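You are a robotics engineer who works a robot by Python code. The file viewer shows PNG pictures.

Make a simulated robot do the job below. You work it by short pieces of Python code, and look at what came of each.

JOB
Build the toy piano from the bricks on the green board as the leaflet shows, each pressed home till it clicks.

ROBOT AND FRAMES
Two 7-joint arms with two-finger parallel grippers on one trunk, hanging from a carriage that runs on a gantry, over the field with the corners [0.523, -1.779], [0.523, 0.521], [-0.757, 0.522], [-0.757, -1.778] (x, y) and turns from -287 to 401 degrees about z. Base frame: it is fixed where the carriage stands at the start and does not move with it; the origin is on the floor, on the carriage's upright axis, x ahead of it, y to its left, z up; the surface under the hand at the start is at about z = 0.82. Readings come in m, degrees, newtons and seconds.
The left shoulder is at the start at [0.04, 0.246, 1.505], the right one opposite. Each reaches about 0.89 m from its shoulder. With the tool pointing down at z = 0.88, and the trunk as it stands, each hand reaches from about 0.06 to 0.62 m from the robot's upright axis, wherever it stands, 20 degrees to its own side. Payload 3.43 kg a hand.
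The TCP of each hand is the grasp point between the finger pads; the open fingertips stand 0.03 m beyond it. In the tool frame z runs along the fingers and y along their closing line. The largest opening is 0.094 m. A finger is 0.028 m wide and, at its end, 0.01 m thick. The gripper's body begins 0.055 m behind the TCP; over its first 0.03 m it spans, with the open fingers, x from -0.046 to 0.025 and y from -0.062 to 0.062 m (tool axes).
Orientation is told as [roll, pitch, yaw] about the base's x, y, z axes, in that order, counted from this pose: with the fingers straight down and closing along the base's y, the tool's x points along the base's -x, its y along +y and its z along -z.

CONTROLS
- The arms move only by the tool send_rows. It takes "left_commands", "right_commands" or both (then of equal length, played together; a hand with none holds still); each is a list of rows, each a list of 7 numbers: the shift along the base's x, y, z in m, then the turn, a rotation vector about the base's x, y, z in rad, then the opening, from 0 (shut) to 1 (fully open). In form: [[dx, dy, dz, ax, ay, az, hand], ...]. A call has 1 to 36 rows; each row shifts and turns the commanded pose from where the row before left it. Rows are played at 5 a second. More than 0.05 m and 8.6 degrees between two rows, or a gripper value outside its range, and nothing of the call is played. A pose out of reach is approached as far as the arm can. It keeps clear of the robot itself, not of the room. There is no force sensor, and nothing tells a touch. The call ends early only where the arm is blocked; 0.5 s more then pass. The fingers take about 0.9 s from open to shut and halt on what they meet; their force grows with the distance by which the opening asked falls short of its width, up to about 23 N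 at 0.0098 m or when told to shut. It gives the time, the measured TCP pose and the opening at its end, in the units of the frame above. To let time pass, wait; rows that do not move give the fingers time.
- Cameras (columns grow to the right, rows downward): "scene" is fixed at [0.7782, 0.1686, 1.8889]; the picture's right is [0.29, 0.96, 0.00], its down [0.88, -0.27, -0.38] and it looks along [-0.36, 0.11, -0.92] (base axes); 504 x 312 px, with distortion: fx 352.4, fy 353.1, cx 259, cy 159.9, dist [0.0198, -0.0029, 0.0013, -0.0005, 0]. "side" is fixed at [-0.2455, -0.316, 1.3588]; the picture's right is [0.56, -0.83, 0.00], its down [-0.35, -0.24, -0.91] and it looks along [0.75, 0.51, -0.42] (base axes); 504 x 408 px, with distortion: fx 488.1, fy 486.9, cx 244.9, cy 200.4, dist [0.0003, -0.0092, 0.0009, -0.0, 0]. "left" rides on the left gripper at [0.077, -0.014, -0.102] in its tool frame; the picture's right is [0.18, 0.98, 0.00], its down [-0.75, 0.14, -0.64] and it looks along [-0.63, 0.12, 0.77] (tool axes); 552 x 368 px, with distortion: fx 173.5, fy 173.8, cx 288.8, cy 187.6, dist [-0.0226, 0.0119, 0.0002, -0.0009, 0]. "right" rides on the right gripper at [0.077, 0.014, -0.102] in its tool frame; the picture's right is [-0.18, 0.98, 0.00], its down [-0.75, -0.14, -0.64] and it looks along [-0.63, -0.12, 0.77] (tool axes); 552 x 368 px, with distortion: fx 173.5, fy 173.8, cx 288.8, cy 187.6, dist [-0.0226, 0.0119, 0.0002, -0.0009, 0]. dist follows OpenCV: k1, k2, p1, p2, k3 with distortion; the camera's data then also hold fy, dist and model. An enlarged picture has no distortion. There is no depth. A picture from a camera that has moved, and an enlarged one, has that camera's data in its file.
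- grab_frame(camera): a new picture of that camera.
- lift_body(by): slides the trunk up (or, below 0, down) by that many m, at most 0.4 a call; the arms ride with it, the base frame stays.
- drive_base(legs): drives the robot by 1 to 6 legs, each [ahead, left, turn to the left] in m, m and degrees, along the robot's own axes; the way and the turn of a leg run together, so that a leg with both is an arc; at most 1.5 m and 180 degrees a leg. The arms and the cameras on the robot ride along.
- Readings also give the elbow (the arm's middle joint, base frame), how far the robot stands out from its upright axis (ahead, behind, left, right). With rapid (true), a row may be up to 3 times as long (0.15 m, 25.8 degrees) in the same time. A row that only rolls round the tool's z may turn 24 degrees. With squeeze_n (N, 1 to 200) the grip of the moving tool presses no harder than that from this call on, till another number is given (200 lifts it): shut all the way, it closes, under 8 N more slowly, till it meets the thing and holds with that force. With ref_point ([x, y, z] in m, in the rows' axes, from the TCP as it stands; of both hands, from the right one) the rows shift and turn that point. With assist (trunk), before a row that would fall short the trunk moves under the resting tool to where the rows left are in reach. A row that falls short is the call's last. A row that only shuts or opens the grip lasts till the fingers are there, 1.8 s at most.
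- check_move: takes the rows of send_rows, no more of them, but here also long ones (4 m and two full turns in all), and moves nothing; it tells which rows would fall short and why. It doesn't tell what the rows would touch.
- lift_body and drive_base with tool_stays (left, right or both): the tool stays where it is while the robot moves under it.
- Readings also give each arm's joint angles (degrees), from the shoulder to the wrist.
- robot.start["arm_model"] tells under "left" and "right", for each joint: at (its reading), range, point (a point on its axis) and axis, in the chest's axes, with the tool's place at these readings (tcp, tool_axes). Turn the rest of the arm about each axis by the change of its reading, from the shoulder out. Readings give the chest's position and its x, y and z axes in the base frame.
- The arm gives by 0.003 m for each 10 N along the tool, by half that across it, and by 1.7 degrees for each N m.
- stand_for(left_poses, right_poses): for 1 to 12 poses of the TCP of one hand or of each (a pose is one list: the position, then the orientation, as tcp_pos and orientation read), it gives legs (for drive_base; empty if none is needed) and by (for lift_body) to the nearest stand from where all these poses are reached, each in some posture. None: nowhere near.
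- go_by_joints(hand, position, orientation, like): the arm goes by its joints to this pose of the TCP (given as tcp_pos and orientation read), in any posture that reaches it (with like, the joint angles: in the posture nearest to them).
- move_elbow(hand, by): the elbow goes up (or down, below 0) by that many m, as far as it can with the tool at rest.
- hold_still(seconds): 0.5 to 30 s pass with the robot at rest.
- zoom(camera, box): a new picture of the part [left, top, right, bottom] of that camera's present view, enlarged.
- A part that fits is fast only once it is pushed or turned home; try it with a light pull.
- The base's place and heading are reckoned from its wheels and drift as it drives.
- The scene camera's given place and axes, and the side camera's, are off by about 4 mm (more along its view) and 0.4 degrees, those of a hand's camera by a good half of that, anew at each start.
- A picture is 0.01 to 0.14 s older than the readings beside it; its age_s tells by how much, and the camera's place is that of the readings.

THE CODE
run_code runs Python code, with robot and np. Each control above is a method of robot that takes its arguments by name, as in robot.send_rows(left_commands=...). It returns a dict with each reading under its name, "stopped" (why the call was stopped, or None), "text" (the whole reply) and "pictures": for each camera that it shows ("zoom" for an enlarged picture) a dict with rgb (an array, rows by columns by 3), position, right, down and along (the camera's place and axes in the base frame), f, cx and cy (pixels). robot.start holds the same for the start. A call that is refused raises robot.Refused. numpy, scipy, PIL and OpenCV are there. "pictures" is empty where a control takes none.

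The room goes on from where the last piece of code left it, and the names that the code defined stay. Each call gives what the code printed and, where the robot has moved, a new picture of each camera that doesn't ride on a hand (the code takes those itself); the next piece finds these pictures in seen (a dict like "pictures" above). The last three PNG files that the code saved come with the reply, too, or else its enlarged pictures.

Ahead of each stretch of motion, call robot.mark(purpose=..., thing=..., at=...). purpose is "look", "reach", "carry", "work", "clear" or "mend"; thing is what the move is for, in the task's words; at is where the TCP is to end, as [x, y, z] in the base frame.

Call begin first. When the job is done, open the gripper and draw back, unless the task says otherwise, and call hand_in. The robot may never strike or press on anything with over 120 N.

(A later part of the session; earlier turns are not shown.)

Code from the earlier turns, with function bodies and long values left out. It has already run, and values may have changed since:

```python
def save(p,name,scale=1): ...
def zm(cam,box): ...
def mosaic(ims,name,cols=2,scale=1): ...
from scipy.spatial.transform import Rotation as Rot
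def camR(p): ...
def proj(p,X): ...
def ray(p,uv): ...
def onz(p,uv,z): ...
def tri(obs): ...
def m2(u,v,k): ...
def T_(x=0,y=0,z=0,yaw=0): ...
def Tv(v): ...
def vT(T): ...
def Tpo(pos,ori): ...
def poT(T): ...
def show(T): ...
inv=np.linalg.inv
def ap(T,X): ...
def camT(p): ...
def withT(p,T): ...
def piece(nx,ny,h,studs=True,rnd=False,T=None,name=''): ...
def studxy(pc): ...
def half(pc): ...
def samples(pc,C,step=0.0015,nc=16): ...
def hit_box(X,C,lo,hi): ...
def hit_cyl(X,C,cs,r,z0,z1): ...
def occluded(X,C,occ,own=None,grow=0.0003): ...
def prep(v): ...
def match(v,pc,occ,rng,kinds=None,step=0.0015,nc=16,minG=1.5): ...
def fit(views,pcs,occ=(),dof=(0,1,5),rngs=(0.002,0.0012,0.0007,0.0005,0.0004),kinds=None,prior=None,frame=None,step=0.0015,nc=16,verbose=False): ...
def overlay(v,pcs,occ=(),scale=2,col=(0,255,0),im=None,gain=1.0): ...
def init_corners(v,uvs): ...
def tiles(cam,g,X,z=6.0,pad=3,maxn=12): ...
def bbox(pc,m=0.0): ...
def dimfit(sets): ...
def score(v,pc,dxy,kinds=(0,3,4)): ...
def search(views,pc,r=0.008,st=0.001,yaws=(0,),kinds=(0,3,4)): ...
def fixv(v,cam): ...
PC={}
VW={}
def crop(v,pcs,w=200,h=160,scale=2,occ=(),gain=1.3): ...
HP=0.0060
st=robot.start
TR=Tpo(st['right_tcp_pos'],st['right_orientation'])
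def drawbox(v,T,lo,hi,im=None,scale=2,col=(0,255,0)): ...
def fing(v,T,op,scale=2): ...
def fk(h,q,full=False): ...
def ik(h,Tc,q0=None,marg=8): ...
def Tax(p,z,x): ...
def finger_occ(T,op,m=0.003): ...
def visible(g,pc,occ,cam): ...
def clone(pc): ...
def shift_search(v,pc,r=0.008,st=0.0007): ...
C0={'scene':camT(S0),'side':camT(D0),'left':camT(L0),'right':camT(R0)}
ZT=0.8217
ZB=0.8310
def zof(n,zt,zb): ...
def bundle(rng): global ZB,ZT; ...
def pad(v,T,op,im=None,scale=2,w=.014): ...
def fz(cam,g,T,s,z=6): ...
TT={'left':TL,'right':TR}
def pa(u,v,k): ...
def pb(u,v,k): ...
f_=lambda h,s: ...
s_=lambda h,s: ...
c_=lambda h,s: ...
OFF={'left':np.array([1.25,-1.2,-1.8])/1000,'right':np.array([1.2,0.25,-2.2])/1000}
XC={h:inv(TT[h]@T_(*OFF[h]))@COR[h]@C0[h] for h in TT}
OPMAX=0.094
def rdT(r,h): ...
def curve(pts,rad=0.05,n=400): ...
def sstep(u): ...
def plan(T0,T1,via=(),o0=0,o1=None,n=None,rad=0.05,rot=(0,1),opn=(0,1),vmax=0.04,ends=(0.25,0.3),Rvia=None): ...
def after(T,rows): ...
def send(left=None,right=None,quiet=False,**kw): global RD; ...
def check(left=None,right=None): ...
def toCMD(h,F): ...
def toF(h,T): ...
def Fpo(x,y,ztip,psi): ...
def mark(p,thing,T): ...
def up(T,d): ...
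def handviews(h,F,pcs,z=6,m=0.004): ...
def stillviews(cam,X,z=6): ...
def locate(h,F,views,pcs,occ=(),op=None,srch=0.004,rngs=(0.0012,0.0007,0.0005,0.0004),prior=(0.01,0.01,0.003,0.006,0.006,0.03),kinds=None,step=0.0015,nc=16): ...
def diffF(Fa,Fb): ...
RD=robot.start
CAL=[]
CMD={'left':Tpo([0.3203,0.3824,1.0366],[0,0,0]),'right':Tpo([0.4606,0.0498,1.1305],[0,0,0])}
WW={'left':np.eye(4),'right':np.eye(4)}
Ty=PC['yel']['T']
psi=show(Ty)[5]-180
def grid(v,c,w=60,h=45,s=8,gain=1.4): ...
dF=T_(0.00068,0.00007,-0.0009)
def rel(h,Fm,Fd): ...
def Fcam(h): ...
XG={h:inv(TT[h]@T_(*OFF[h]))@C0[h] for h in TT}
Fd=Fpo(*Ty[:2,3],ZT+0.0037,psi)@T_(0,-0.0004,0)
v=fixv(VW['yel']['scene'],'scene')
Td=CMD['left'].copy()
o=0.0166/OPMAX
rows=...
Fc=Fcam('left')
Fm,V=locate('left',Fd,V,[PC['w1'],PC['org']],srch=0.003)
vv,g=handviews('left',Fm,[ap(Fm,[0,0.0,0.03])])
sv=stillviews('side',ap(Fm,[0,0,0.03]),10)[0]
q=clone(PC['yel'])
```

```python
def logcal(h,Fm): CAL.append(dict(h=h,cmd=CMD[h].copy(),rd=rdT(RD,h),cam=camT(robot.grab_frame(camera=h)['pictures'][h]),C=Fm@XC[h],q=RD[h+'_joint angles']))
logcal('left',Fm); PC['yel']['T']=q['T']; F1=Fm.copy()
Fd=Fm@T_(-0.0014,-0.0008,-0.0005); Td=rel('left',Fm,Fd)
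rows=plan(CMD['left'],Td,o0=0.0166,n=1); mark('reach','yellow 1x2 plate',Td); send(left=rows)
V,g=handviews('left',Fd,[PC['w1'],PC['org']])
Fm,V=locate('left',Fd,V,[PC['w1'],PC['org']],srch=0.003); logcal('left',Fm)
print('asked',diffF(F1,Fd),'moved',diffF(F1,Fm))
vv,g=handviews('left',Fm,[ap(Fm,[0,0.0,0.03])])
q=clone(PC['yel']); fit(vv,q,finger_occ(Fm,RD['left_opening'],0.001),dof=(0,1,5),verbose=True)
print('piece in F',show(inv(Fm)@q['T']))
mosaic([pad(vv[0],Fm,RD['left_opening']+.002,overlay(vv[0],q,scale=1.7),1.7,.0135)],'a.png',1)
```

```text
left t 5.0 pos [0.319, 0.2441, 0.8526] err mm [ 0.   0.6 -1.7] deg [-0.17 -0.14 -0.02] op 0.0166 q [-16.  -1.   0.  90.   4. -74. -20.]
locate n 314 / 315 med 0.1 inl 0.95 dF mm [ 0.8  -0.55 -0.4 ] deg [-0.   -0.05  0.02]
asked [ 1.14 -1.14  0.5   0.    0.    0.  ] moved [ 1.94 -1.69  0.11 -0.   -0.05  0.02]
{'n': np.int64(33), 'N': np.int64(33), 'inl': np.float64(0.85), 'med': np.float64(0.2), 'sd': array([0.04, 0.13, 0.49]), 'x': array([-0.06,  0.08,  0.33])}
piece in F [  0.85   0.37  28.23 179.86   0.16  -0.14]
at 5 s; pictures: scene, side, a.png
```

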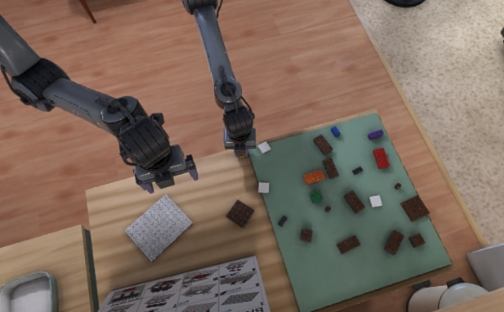

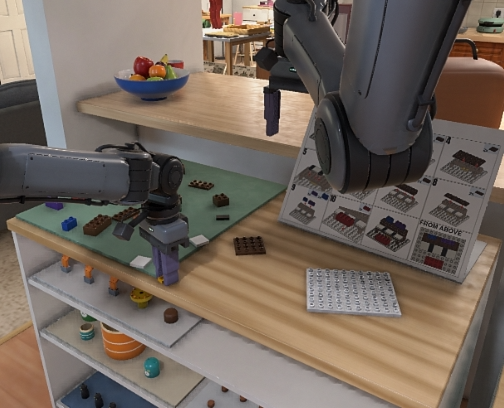

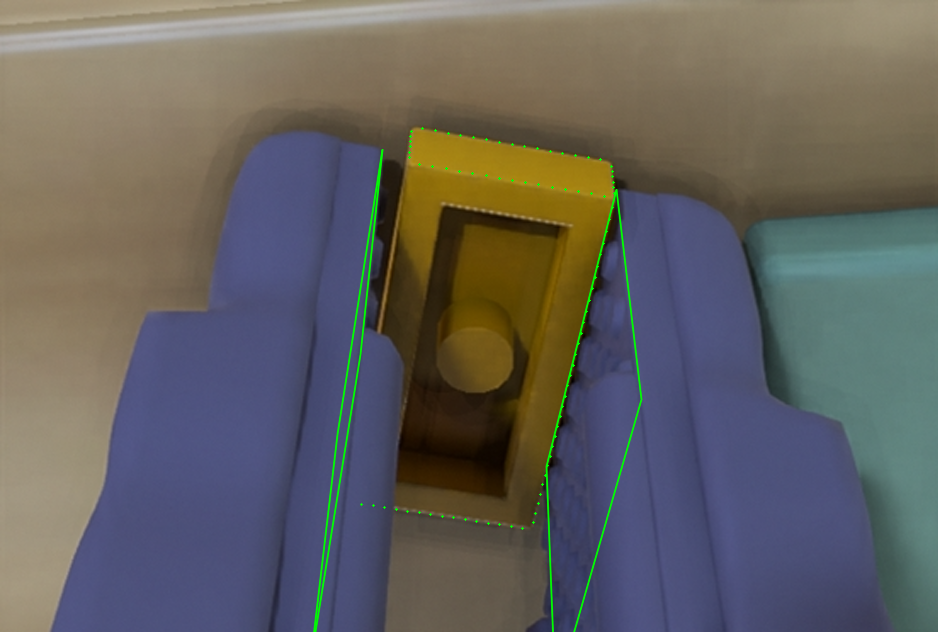

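```python
PC['yel']['T']=q['T']
mark('reach','yellow 1x2 plate',CMD['left']); send(left=[[0,0,0,0,0,0,0]],squeeze_n=15)
V,g=handviews('left',Fm,[PC['w1'],PC['org']])
Fm,V=locate('left',Fm,V,[PC['w1'],PC['org']],srch=0.002); logcal('left',Fm)
vv,g=handviews('left',Fm,[ap(Fm,[0,0.0,0.03])])
q=clone(PC['yel']); q['T']=Fm@T_(0,-0.0004,0)@inv(Fm)@q['T']; fit(vv,q,finger_occ(Fm,RD['left_opening']+.002,0.0005),dof=(0,1,5),verbose=True)
GY=inv(Fm)@q['T']; print('piece in F',show(GY))
mosaic([pad(vv[0],Fm,RD['left_opening']+.002,overlay(vv[0],q,scale=1.7),1.7,.0135)],'a.png',1)
# handover geometry
el=np.radians(-15); d=np.array([0,-np.cos(el),np.sin(el)]); p=np.array([0.385,0.0,1.10])
FA=Tax(p-d*0.028,d,[-1,0,0])
Ypos=FA@GY   # origin: centre of the studded face, z into the body
FB=Tax(Ypos[:3,3]+d*(0.030-0.0035),-d,[0,0,-1])
FBp=FB@T_(0,0,-0.022)
TA=toCMD('left',FA); TBp=toCMD('right',FBp)
rl=plan(CMD['left'],TA,via=[up(CMD['left'],0.12)[:3,3]],o0=0,rad=0.1,rot=(0.1,1),n=22)
rr=plan(CMD['right'],TBp,via=[TBp[:3,3]+d*0.10+[0.01,0,0.03]],o0=0.094,o1=0.048,rad=0.08,n=22)
print(np.abs(rl[:,:3]).max(),np.degrees(np.linalg.norm(rl[:,3:6],axis=1).max()),np.degrees(np.linalg.norm(rr[:,3:6],axis=1).max()))
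r3=plan(TBp,toCMD('right',FB),o0=0.048,n=4); z3=np.zeros((4,7))
print(check(left=np.r_[rl,z3],right=np.r_[rr,r3]))
```

```text
left t 5.9 pos [0.3188, 0.2443, 0.8526] err mm [-0.2  0.8 -1.7] deg [-0.17 -0.14 -0.02] op 0.0151 q [-16.  -1.   0.  90.   4. -74. -20.]
locate n 315 / 316 med 0.15 inl 0.93 dF mm [-0.15  0.22 -0.05] deg [ 0.    0.01 -0.01]
{'n': np.int64(54), 'N': np.int64(54), 'inl': np.float64(0.8), 'med': np.float64(0.46), 'sd': array([0.04, 0.04, 0.18]), 'x': array([-0.03, -0.05, -0.19])}
piece in F [  0.62  -0.15  28.18 179.86   0.15   0.04]
0.021152502391854955 6.618500847689737 8.07055329470023
left hand would fall short: row 11, 12, 13, 14, 15, 16, 17, 18, 19, 20, 21 (row 11: the arm would meet the robot's body; short by 0.01 m and 3.0 degrees; another posture of the arm reaches the last pose; with assist the robot looks for a place from which the rows are in reach)
right hand would fall short: row 7, 8, 9, 10, 11, 12, 13, 14, 15, 16, 17, 18, 19, 20, 21, 24, 25 (row 7: the arm would meet the robot's body; short by 0.005 m and 3.0 degrees; another posture of the arm reaches the last pose; with assist the robot looks for a place from which the rows are in reach)
at 6 s; pictures: scene, side, a.png
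```

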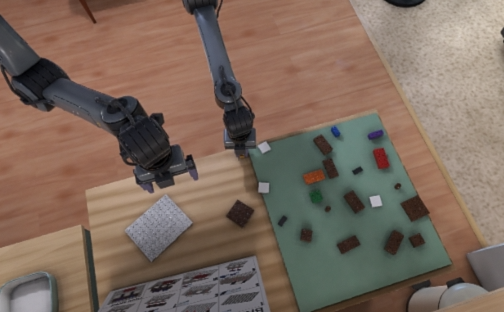

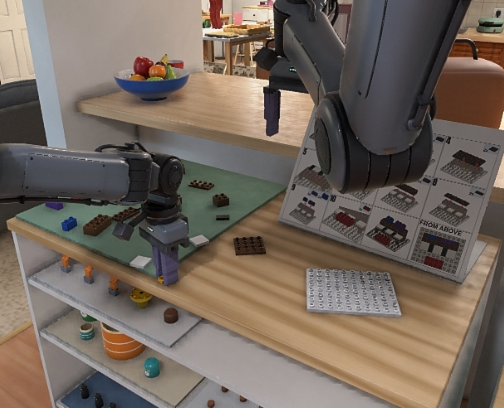

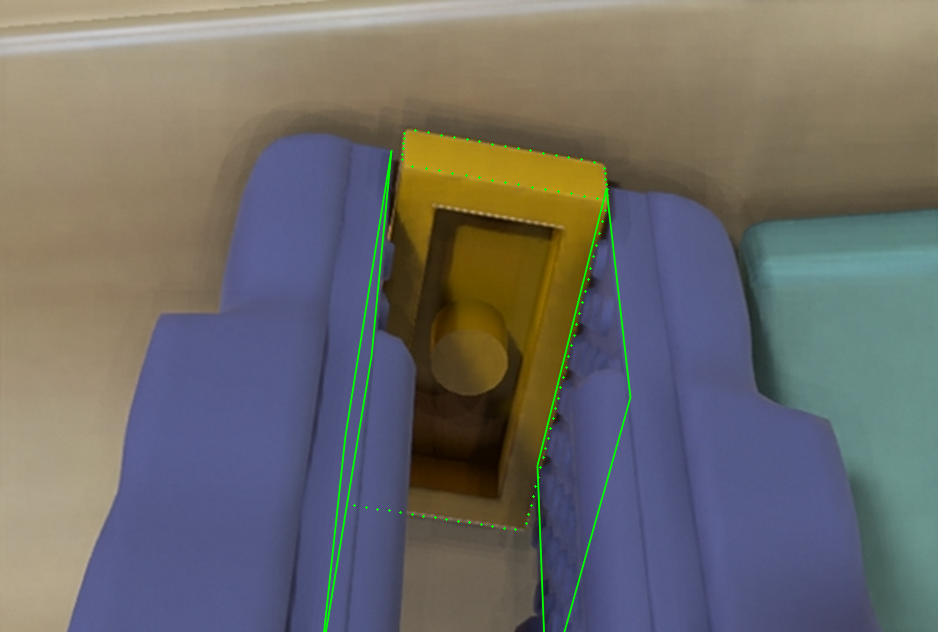

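```python
print('R only',check(right=np.r_[rr,r3]))
print('L only',check(left=rl))
def simq(h,rows,C=None):
    q=np.array(RD[h+'_joint angles']); T=CMD[h].copy(); C=T_(0,0,1.504) if C is None else C
    for k,r in enumerate(rows):
        T=after(T,[r]); q,e,m=ik(h,inv(C)@T,q)
        if k%3==0: print(k,T[:3,3].round(3),q.round(),round(e,1),'elbow',ap(C,fk(h,q,True)[1][3])[0].round(2))
simq('right',rr); simq('left',rl)
```

```text
R only right hand would fall short: row 7, 8, 9, 10, 11, 12, 13, 14, 15, 16, 17, 18, 19, 20, 21, 24, 25 (row 7: the arm would meet the robot's body; short by 0.005 m and 3.0 degrees; another posture of the arm reaches the last pose; with assist the robot looks for a place from which the rows are in reach)
L only every row is in reach
0 [0.46  0.049 1.13 ] [  23.  -10.  -40.   88.   20. -113.   22.] 0.0 elbow [ 0.19 -0.17  1.21]
3 [0.454 0.031 1.127] [  16.   -7.  -37.   98.   20. -106.   13.] 0.0 elbow [ 0.15 -0.18  1.19]
6 [ 0.441 -0.006  1.12 ] [ -2. -17. -23. 111.  39. -90. -37.] 0.0 elbow [ 0.06 -0.14  1.18]
9 [ 0.428 -0.046  1.112] [   1.  -23.   -6.  112.   84. -109. -109.] 35.3 elbow [ 0.08 -0.11  1.19]
12 [ 0.413 -0.085  1.104] [  -1.  -23.   -2.  116.   84. -115. -126.] 102.8 elbow [ 0.07 -0.11  1.19]
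15 [ 0.391 -0.083  1.092] [  -7.  -23.   -9.  122.   84. -115. -136.] 204.2 elbow [ 0.03 -0.11  1.19]
18 [ 0.386 -0.055  1.09 ] [ -11.  -23.  -17.  125.   84. -115. -143.] 263.7 elbow [ 0.01 -0.11  1.2 ]
21 [ 0.385 -0.045  1.089] [ -13.  -23.  -20.  126.   84. -115. -146.] 282.5 elbow [ 0.  -0.1  1.2]
0 [0.319 0.243 0.856] [-16.  -1.  -0.  91.   4. -75. -20.] 0.0 elbow [-0.02  0.24  1.17]
3 [0.319 0.243 0.887] [-17.  -1.  -1.  97.   6. -80. -20.] 0.0 elbow [-0.03  0.24  1.17]
6 [0.326 0.222 0.946] [-16. -13.  11. 106.   3. -92. -30.] 0.0 elbow [-0.02  0.17  1.18]
9 [0.339 0.18  0.997] [  -9.  -18.    9.  107.   39. -107.  -61.] 0.0 elbow [0.02 0.15 1.18]
12 [0.354 0.13  1.039] [  -4.  -23.   10.  104.   54. -115.  -70.] 29.3 elbow [0.05 0.12 1.19]
15 [0.371 0.076 1.075] [  -4.  -23.   -3.  105.   76. -115.  -73.] 97.5 elbow [0.05 0.11 1.19]
18 [0.383 0.037 1.098] [  -5.  -23.  -12.  111.   84. -115.  -68.] 128.0 elbow [0.04 0.11 1.19]
21 [0.387 0.025 1.105] [  -5.  -23.  -14.  112.   84. -115.  -65.] 134.1 elbow [0.04 0.11 1.19]
at 6 s; pictures: scene, side
```

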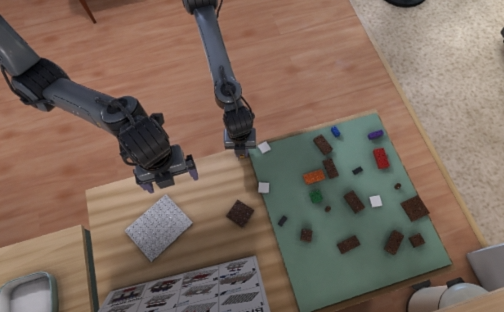

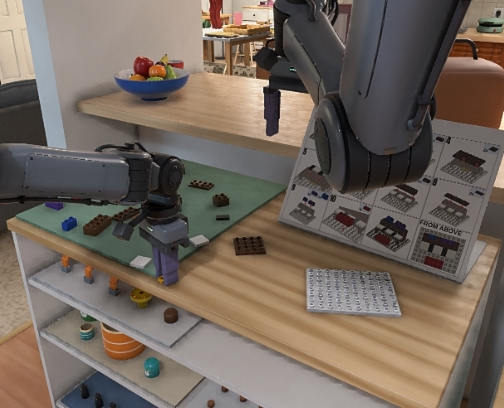

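```python
def chestT():
    T=np.eye(4); T[:3,:3]=np.array(RD['chest axes']).T; T[:3,3]=RD['chest position']; return T
def rows_from(T0,Ts,ops):
    out=[];P=T0
    for T,o in zip(Ts,ops):
        out.append(np.r_[T[:3,3]-P[:3,3],Rot.from_matrix(T[:3,:3]@P[:3,:3].T).as_rotvec(),np.clip(o/OPMAX,0,1)]); P=T
    return np.array(out)
def jplan(h,T0,T1,q0,q1,N,o0,o1,off=lambda u:0):
    C=chestT(); t=(np.arange(N)+.5)/N; v=np.minimum(1,np.minimum(t/.25,(1-t)/.3)); u=np.cumsum(v)/v.sum()
    e0=vT(inv(C@fk(h,q0))@T0); e1=vT(inv(C@fk(h,q1))@T1); Ts=[]
    for s in u:
        T=C@fk(h,q0+(q1-q0)*s)@Tv(e0*(1-s)+e1*s); T[:3,3]+=off(s); Ts.append(T)
    return rows_from(T0,Ts,o0+(o1-o0)*u),Ts
C=chestT(); qL0=np.array(RD['left_joint angles']); qR0=np.array(RD['right_joint angles'])
qL1,e,m=ik('left',inv(C)@TA,[6,29,-26,101,-64,10,105]); print(qL1.round(),e,m)
qR1,e,m=ik('right',inv(C)@TBp,[11,28,-39,79,-56,49,0]); print(qR1.round(),e,m)
N=24
rl,TsL=jplan('left',CMD['left'],TA,qL0,qL1,N,0,0,off=lambda u:np.array([-0.03*np.sin(np.pi*u),0.06*np.sin(np.pi*u),0.03*np.sin(np.pi*u**0.6)]))
rr,TsR=jplan('right',CMD['right'],TBp,qR0,qR1,N,0.094,0.048,off=lambda u:np.array([-0.10*np.sin(np.pi*u),-0.07*np.sin(np.pi*u),0]))
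for k in range(0,N,2): print(k,ap(TsL[k],[0,0,.03])[0].round(3),ap(TsR[k],[0,0,.03])[0].round(3))
for r in(rl,rr): print(np.linalg.norm(r[:,:3],axis=1).max(),np.degrees(np.linalg.norm(r[:,3:6],axis=1).max()))
print(check(left=np.r_[rl,z3],right=np.r_[rr,r3]))
```

```text
[ 10.  28. -27.  95. -64.  11. 104.] 8.740283569811335e-05 19.604856321013443
[ 16.  28. -43.  72. -57.  54.  -1.] 2.864409634031866e-07 26.85002930961349
0 [0.322 0.244 0.829] [0.462 0.048 1.099]
2 [0.344 0.248 0.846] [0.472 0.035 1.087]
4 [0.385 0.25  0.873] [0.49  0.014 1.07 ]
6 [0.434 0.24  0.911] [ 0.504 -0.003  1.052]
8 [0.469 0.214 0.95 ] [ 0.503 -0.004  1.041]
10 [0.487 0.176 0.988] [0.487 0.006 1.032]
12 [0.488 0.131 1.021] [0.46  0.019 1.028]
14 [0.473 0.085 1.048] [0.429 0.027 1.032]
16 [0.447 0.043 1.07 ] [0.401 0.024 1.046]
18 [0.419 0.015 1.084] [0.386 0.01  1.067]
20 [0.399 0.002 1.093] [ 0.384 -0.006  1.086]
22 [ 0.388 -0.004  1.097] [ 0.384 -0.015  1.096]
0.028782781876034724 7.6221644543487885
0.0164866200768353 9.29867843420979
every row is in reach
at 6 s; pictures: scene, side
```

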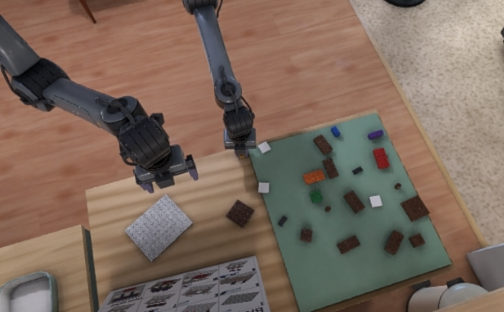

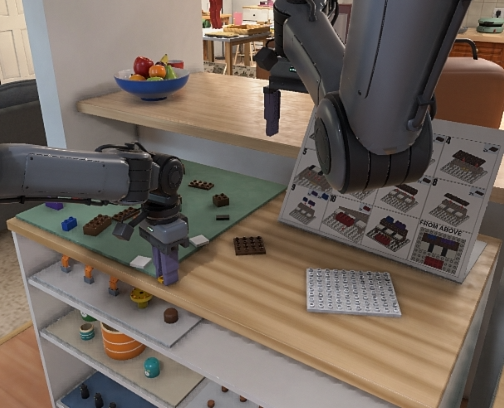

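```python
N=27
TLup=up(CMD['left'],0.03); qLu=ik('left',inv(C)@TLup,qL0)[0]
_,TsL=jplan('left',TLup,TA,qLu,qL1,N,0,0,off=lambda u:np.array([-0.07*np.sin(np.pi*u),0.04*np.sin(np.pi*u),0.03*np.sin(np.pi*u**0.5)]))
TsL=[up(CMD['left'],0.005),up(CMD['left'],0.015),up(CMD['left'],0.027)]+TsL
rl=rows_from(CMD['left'],TsL,[0]*len(TsL))
rr,TsR=jplan('right',CMD['right'],TBp,qR0,qR1,N+3,0.094,0.046,off=lambda u:np.array([-0.10*np.sin(np.pi*u),-0.11*np.sin(np.pi*u**1.3),0.02*np.sin(np.pi*u)]))
for k in range(0,N+3,2): print(k,ap(TsL[k],[0,0,.03])[0].round(3),ap(TsR[k],[0,0,.03])[0].round(3))
for r in(rl,rr): print(np.linalg.norm(r[:,:3],axis=1).max(),np.degrees(np.linalg.norm(r[:,3:6],axis=1).max()))
t=check(left=rl,right=rr); print(t)
gap=min(ap(a,[0,0,.03])[0,1]-ap(b,[0,0,.03])[0,1] for a,b in zip(TsL,TsR)); print(gap)
if t.startswith('every') and gap>0.012:
    mark('carry','yellow 1x2 plate, turned over for the other hand',TA); send(left=rl,right=rr)
    gl=robot.grab_frame(camera='left')['pictures']['left']; gr=robot.grab_frame(camera='right')['pictures']['right']
    mosaic([gl['rgb'],gr['rgb']],'a.png',2,1.7)
```

```text
0 [0.319 0.243 0.829] [0.461 0.049 1.1  ]
2 [0.319 0.243 0.851] [0.468 0.043 1.094]
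4 [0.326 0.245 0.868] [0.481 0.029 1.084]
6 [0.347 0.248 0.885] [0.495 0.01  1.073]
8 [0.378 0.246 0.908] [ 0.504 -0.008  1.065]
10 [0.414 0.231 0.938] [ 0.504 -0.02   1.059]
12 [0.44  0.203 0.969] [ 0.494 -0.025  1.054]
14 [0.454 0.166 0.999] [ 0.475 -0.025  1.049]
16 [0.458 0.124 1.026] [ 0.451 -0.022  1.047]
18 [0.452 0.082 1.048] [ 0.425 -0.017  1.049]
20 [0.438 0.045 1.066] [ 0.403 -0.013  1.056]
22 [0.42  0.018 1.08 ] [ 0.389 -0.012  1.068]
24 [0.404 0.003 1.089] [ 0.384 -0.012  1.081]
26 [ 0.393 -0.002  1.094] [ 0.384 -0.014  1.091]
28 [ 0.388 -0.004  1.097] [ 0.384 -0.016  1.096]
0.022141372375293483 7.259250040786949
0.013182536072999334 7.48166142967368
every row is in reach
0.011864685415678443
at 6 s; pictures: scene, side
```

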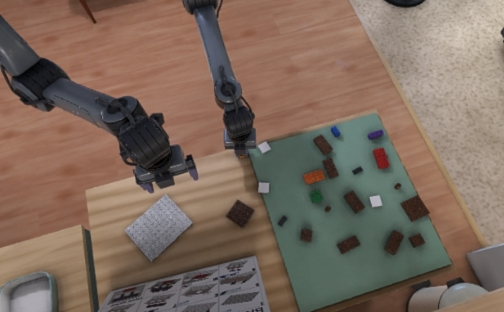

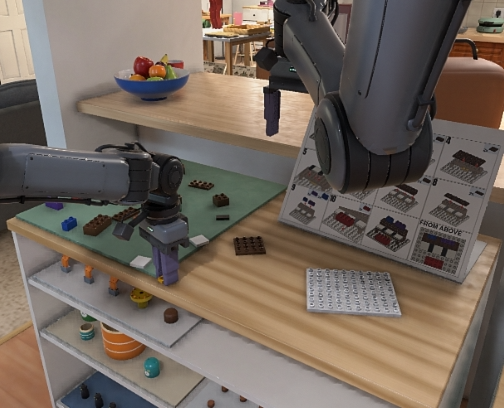

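```python
rr,TsR=jplan('right',CMD['right'],TBp,qR0,qR1,N+3,0.094,0.046,off=lambda u:np.array([-0.10*np.sin(np.pi*u),-0.10*np.sin(np.pi*u**1.3)-0.035*np.sin(np.pi*u**6),0.02*np.sin(np.pi*u)]))
g_=[ap(a,[0,0,.03])[0,1]-ap(b,[0,0,.03])[0,1] for a,b in zip(TsL,TsR)]; print(np.round(g_,3))
t=check(left=rl,right=rr); print(t)
if t.startswith('every') and min(g_)>0.012:
    mark('carry','yellow 1x2 plate, turned over for the other hand',TA); send(left=rl,right=rr)
    gl=robot.grab_frame(camera='left')['pictures']['left']; gr=robot.grab_frame(camera='right')['pictures']['right']
    mosaic([gl['rgb'],gr['rgb']],'a.png',2,1.7)
```

```text
[0.194 0.196 0.2   0.206 0.215 0.225 0.235 0.244 0.249 0.249 0.244 0.234 0.22  0.203 0.183 0.163 0.142 0.122 0.104 0.088 0.076 0.067 0.059 0.052 0.043 0.034
 0.025 0.018 0.014 0.012]
every row is in reach
left t 13.0 pos [0.3867, 0.0247, 1.1044] err mm [-0.2 -0.  -1.1] deg [0.1 0.3 0.2] op 0.0151 q [  7.  19. -15.  92. -76.   3.  99.]
right t 13.0 pos [0.3846, -0.0457, 1.0891] err mm [-0.  -0.5 -0.2] deg [-0.3  0.  -0.1] op 0.0463 q [ 15.  24. -34.  68. -69.  49.  -9.]
at 13 s; pictures: scene, side, a.png
```

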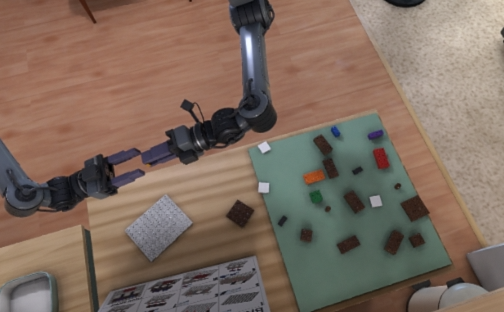

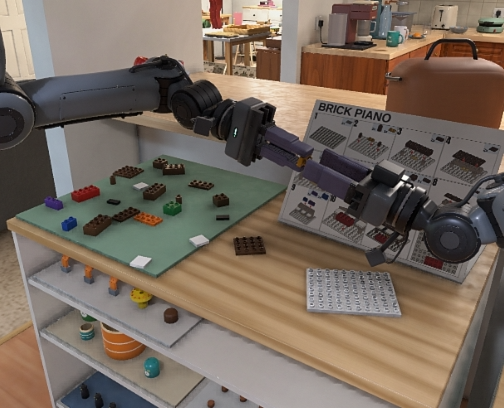

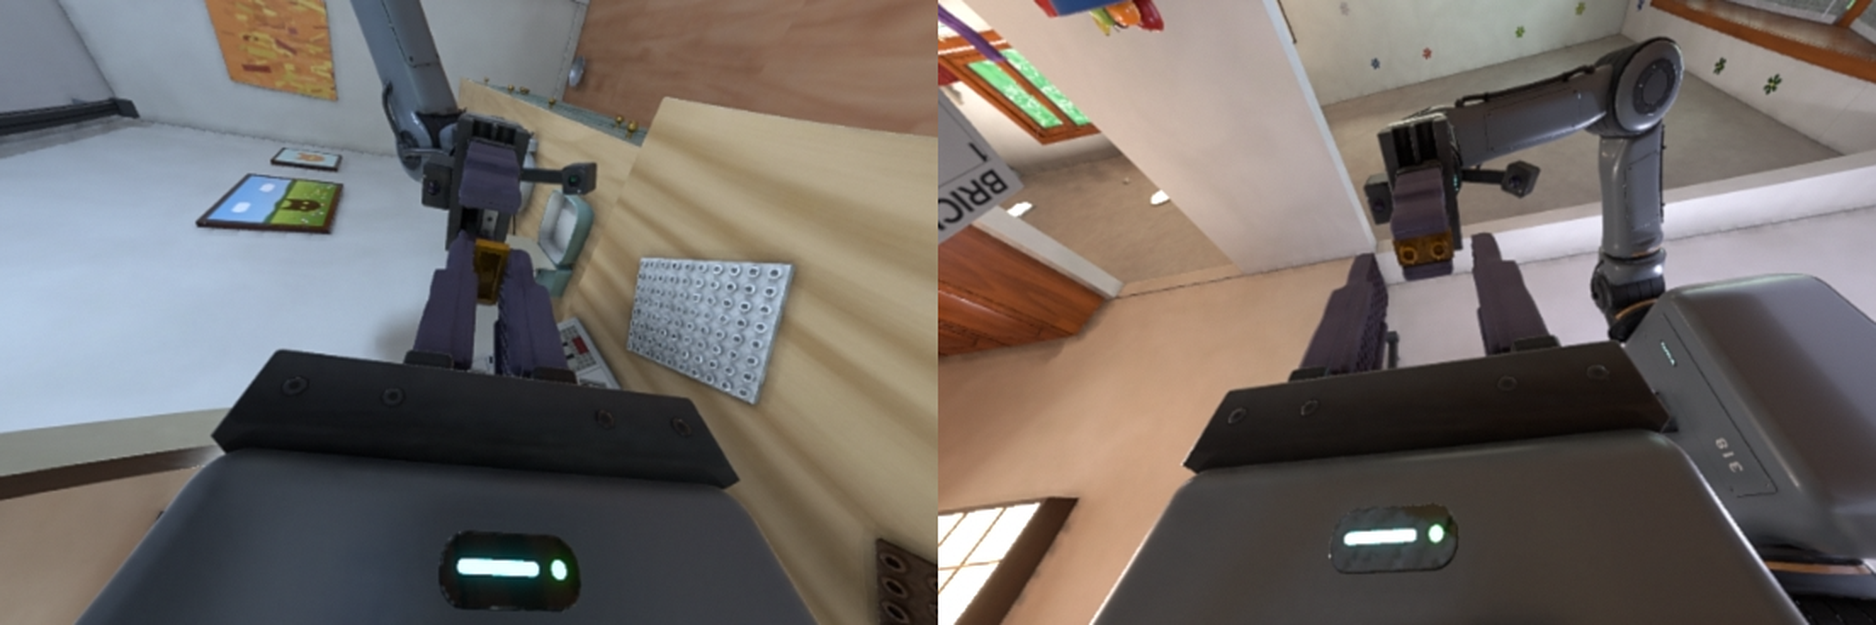

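```python
mosaic([zm('side',[300,95,400,176])['rgb'],zm('side',[380,100,480,181])['rgb']],'a.png',2,1.8)
FLm=toF('left',rdT(RD,'left')); FRm=toF('right',rdT(RD,'right'))
# true (studs-up) frame of the yellow plate in the left fingers
GYt=GY@Tv([0,0,HP,np.pi,0,0])
Y=piece(2,1,HP,True,T=FLm@GYt,name='yel')
vr,_=handviews('right',FRm,[ap(FRm,[0,0,0.036])]); vl,_=handviews('left',FLm,[ap(FLm,[0,0,0.034])])
sv=stillviews('side',ap(FLm,[0,0,0.035]),10)[0]; sc=stillviews('scene',ap(FLm,[0,0,0.035]),10)[0]
def both(v,s=1.7):
    im=overlay(v,Y,scale=s,gain=1.6); im=pad(v,FRm,RD['right_opening']+.002,im,s,.0135); return pad(v,FLm,RD['left_opening']+.002,im,s,.0135)
mosaic([both(vr[0]),both(vl[0]),both(sv),both(sc)],'b.png',2)
```

```text
at 13 s; pictures: a.png, b.png
```

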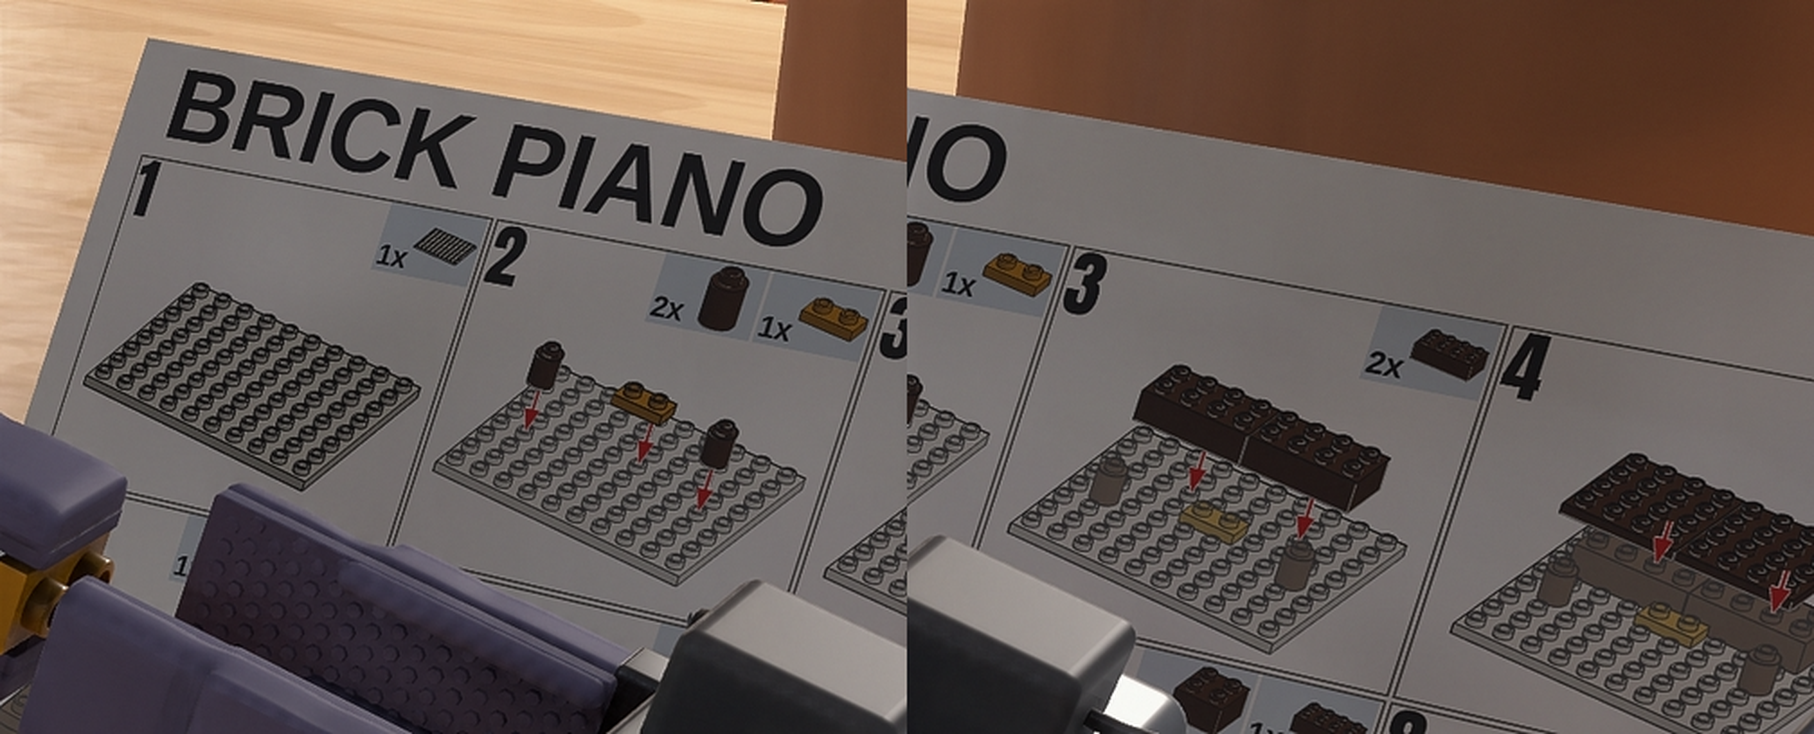

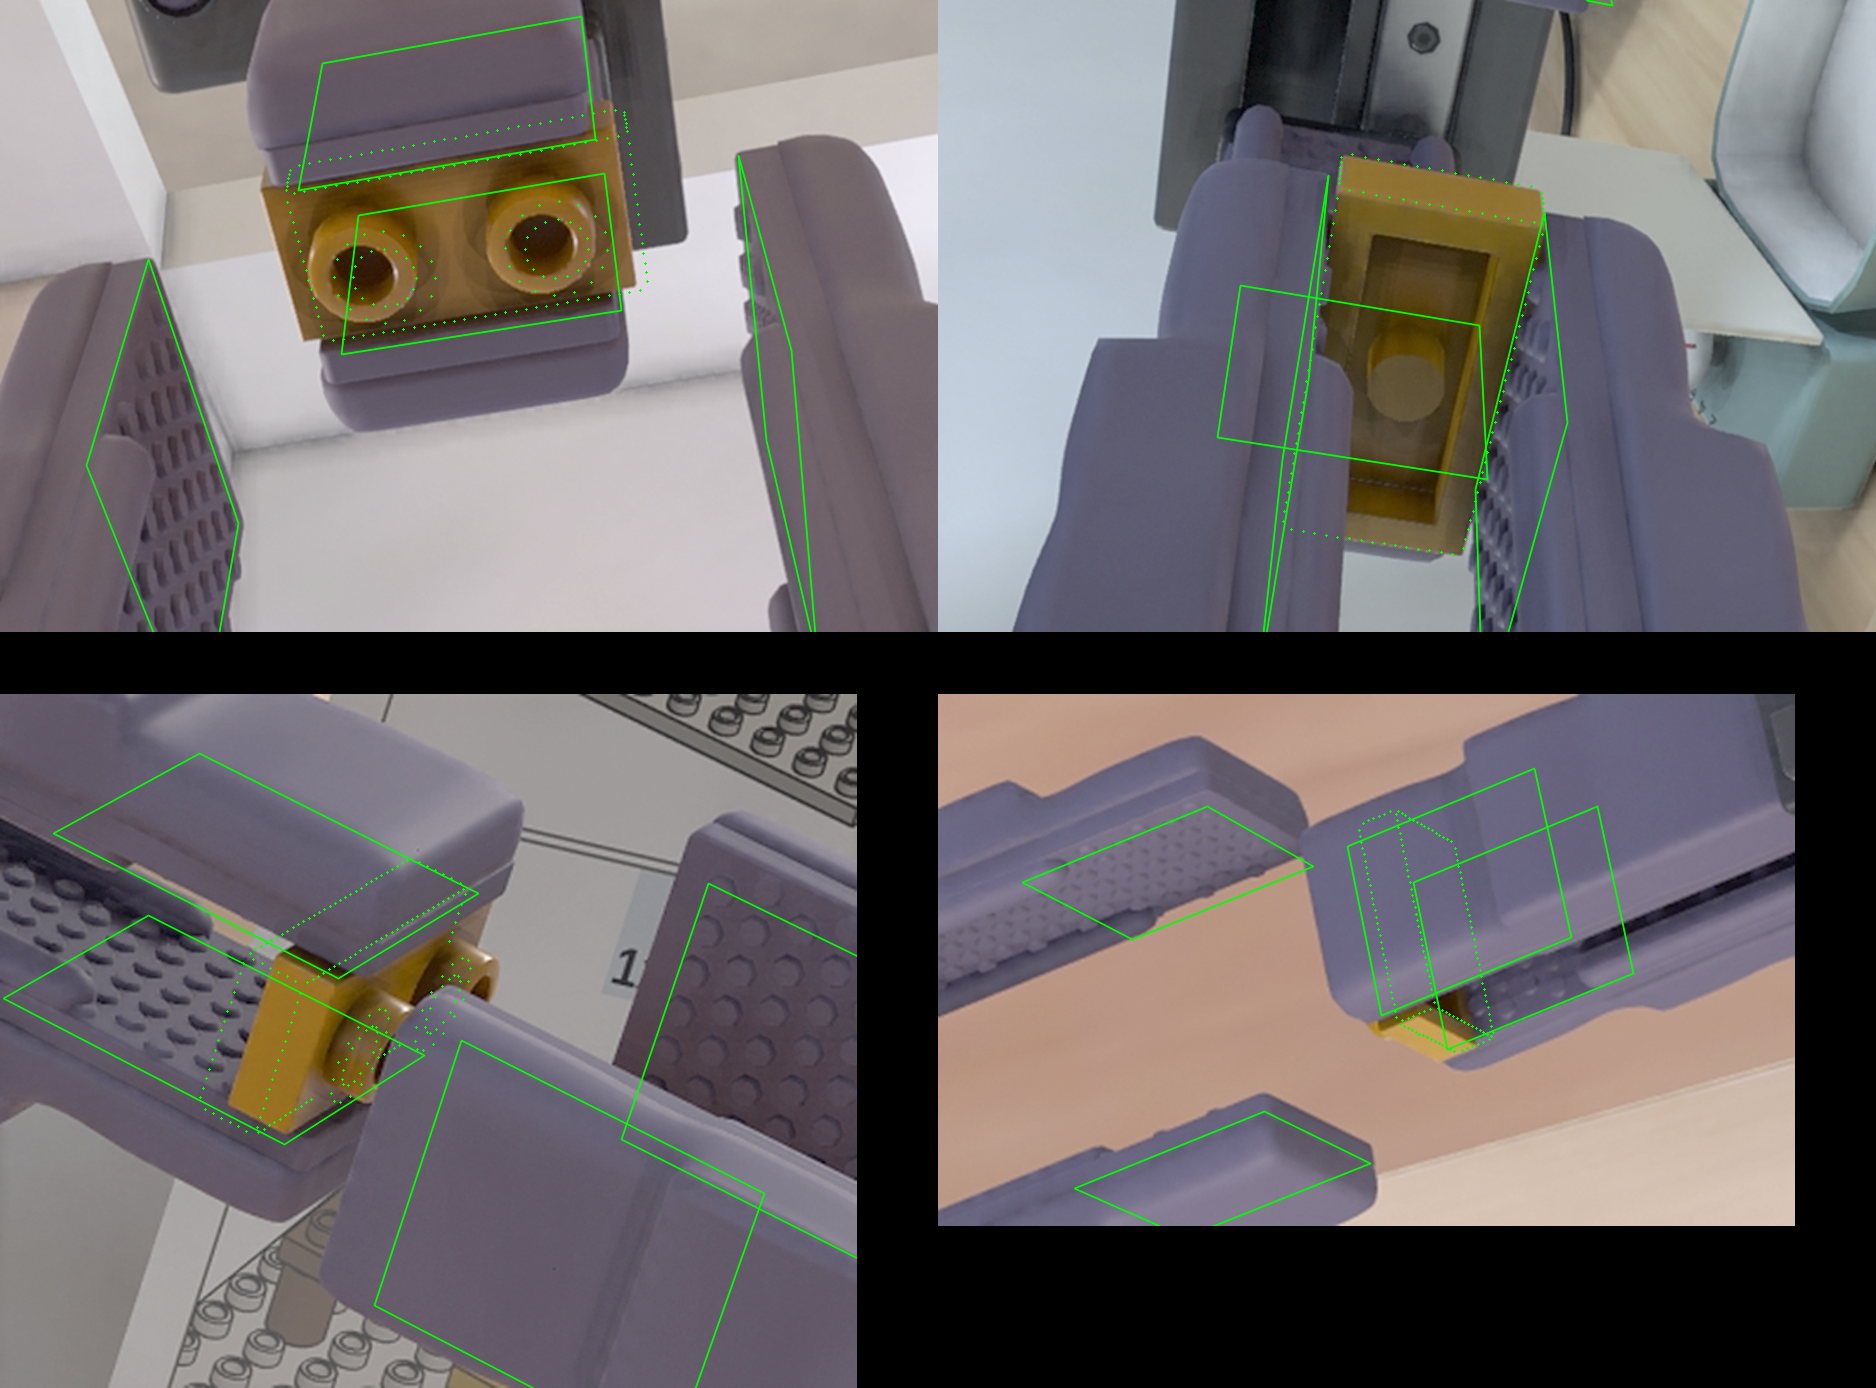

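```python
for h in('left','right'):
    OFF[h]=np.zeros(3); WW[h]=T_(0.0015,0.0005,-0.00245)
    XG[h]=inv(Tpo(st[h+'_tcp_pos'],st[h+'_orientation']))@C0[h]
XG['left'][:3,3]=[0.0766,-0.0136,-0.1018]; XG['right'][:3,3]=[0.0766,0.0142,-0.1018]
FLm=toF('left',rdT(RD,'left')); FRm=toF('right',rdT(RD,'right'))
vr=[withT(v,FRm@XC['right']) for v in vr]; vl=[withT(v,FLm@XC['left']) for v in vl]
Y['T']=FLm@GYt
# shift search in the plate's own plane, then full fit
def search_local(views,pc,r,st,kinds=(0,3,4)):
    g=np.arange(-r,r+1e-9,st); d=np.array([[a,b,0] for a in g for b in g])@pc['T'][:3,:3].T
    s=sum(score(v,pc,d,kinds) for v in views); pc['T']=pc['T'].copy(); pc['T'][:3,3]+=d[s.argmax()]
search_local(vr,Y,0.005,0.0004)
i=fit(vr,Y,dof=range(6),prior=[.005,.005,.005,.006,.006,.01],rngs=(0.0008,0.0005,0.0004),kinds=(0,3,4),step=0.0008,nc=32,verbose=True)
print('yellow in right F',show(inv(FRm)@Y['T']),'predicted',show(inv(FRm)@FLm@GYt))
ims=[]
for sx,sy in((1,-1),(1,1),(-1,1),(-1,-1)): ims.append(grid(vr[0],proj(vr[0],ap(FRm,[sx*.0135,sy*(RD['right_opening']/2+.001),.03]))[0]))
F0R=TR@T_(0.0012,0.00025,-0.0022)
for sx,sy in((1,-1),(1,1),(-1,1),(-1,-1)): v=f_('right',sy); ims.append(grid(v,proj(v,ap(F0R,[sx*.0135,sy*.048,.03]))[0]))
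mosaic(ims,'a.png',4)
mosaic([both(vr[0]),both(vl[0]),both(sv),both(sc)],'b.png',2)
```

```text
{'n': np.int64(225), 'N': np.int64(225), 'inl': np.float64(0.88), 'med': np.float64(0.26), 'sd': array([0.06, 0.15, 0.27, 0.22, 0.26, 0.16]), 'x': array([-0.06, -0.24, -0.61, -0.24, -0.21,  0.23])}
yellow in right F [  3.41  -0.91  50.41 179.22   0.27  90.1 ] predicted [  3.06  -1.45  49.8  179.46   0.06  90.33]
at 13 s; pictures: a.png, b.png
```

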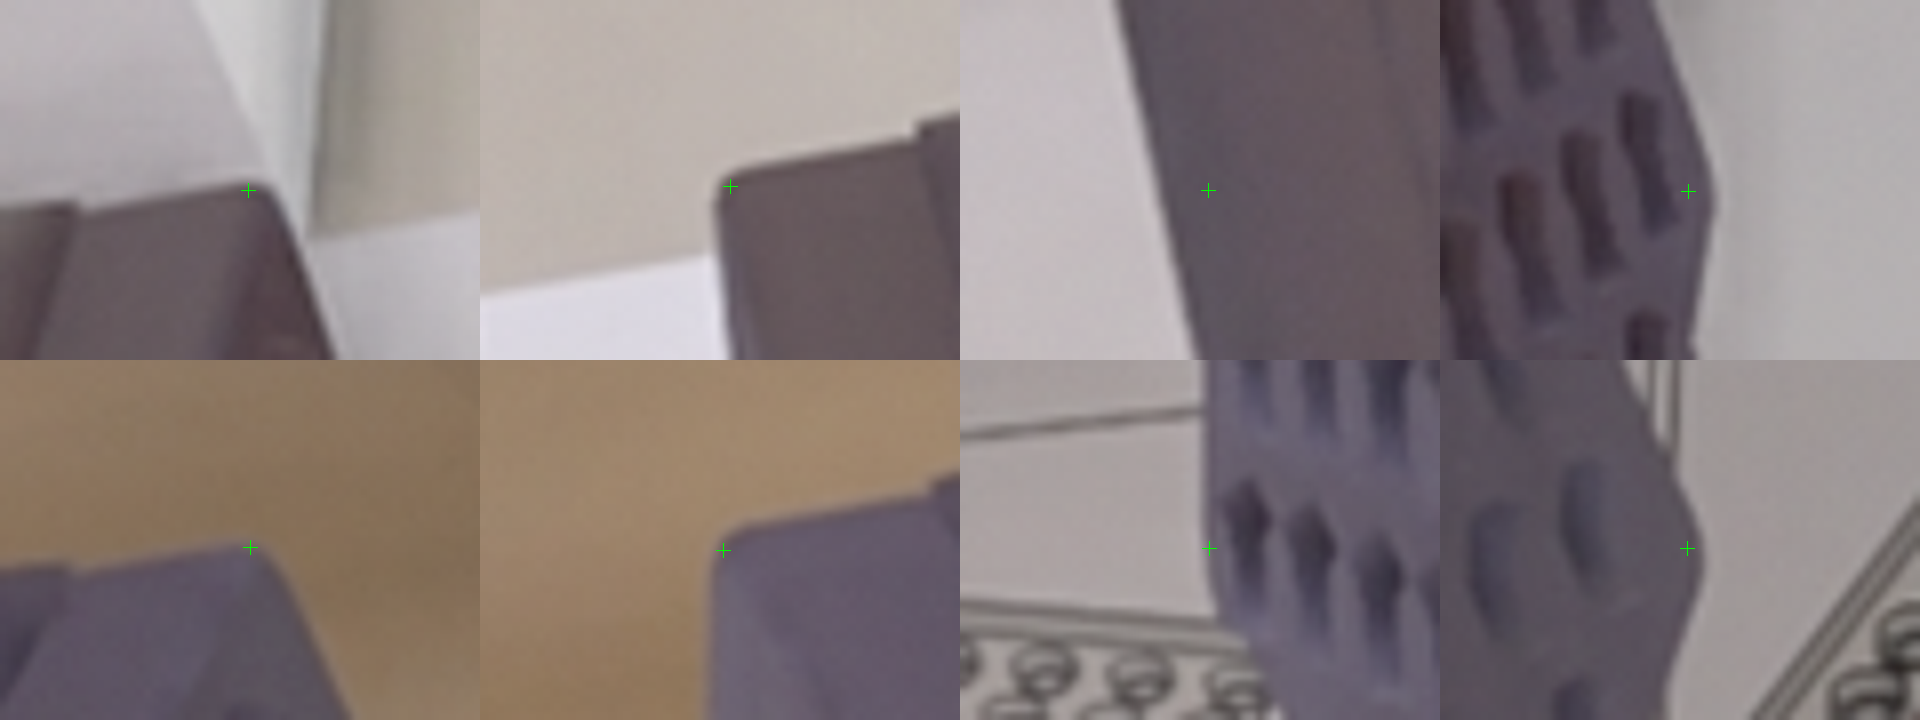

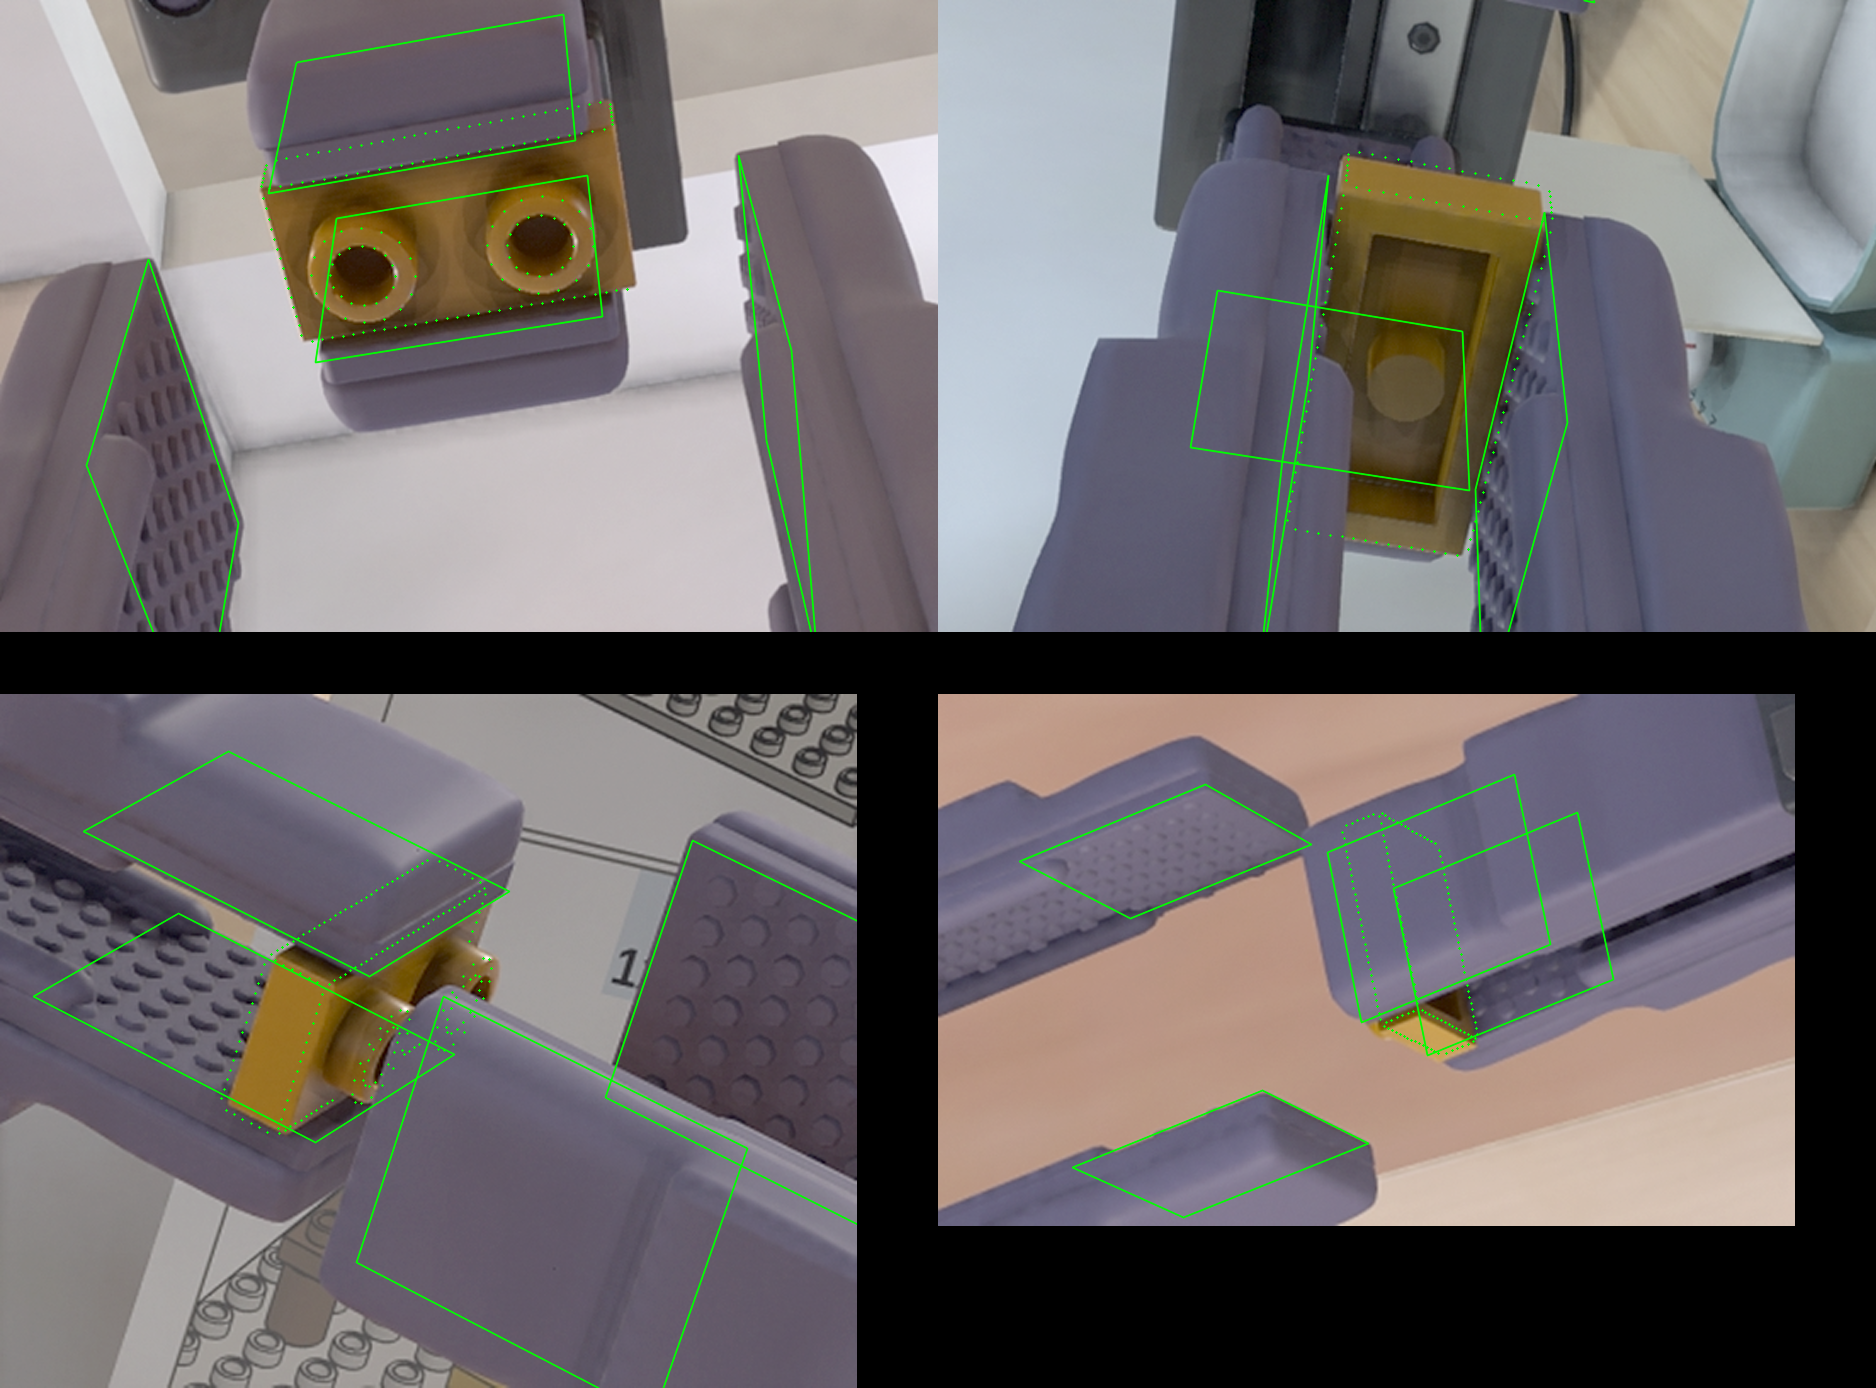

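```python
def G_(x,y,z,yaw=0):
    T=np.eye(4); T[:3,:3]=Rot.from_euler('xyz',[180,0,yaw],degrees=True).as_matrix(); T[:3,3]=[x,y,z]; return T
Gd=G_(0,0,0.0325,90)
Fd=Y['T']@inv(Gd); Td=rel('right',FRm,Fd)
rows=plan(CMD['right'],Td,o0=0.046,o1=0.040,n=4); print(check(right=rows))
mark('reach','yellow 1x2 plate',Td); send(right=rows)
FRm=Fd
vr,_=handviews('right',FRm,[ap(FRm,[0,0,0.030])])
Y2=clone(Y); search_local(vr,Y2,0.003,0.0003)
i=fit(vr,Y2,dof=range(6),prior=[.002,.002,.002,.004,.004,.005],rngs=(0.0008,0.0005,0.0004),kinds=(0,3,4),step=0.0008,nc=32,verbose=True)
print('yellow in right F',show(inv(FRm)@Y2['T']))
sv=stillviews('side',ap(FLm,[0,0,0.03]),10)[0]; sc=stillviews('scene',ap(FLm,[0,0,0.03]),10)[0]; vl,_=handviews('left',FLm,[ap(FLm,[0,0,0.03])])
mosaic([overlay(vr[0],Y2,scale=1.7,gain=1.6),both(vl[0]),both(sv),both(sc)],'b.png',2)
```

```text
every row is in reach
right t 14.6 pos [0.3854, -0.0254, 1.0893] err mm [-0.3  1.5 -0.9] deg [0.02 0.17 0.04] op 0.0441 q [ 16.  22. -36.  66. -68.  49.  -9.]
{'n': np.int64(244), 'N': np.int64(244), 'inl': np.float64(0.71), 'med': np.float64(0.28), 'sd': array([0.04, 0.11, 0.17, 0.17, 0.17, 0.14]), 'x': array([0.19, 1.  , 1.57, 0.12, 0.1 , 0.23])}
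yellow in right F [  -1.1    -0.41   30.93 -179.88   -0.1    89.77]
at 15 s; pictures: scene, side, b.png
```

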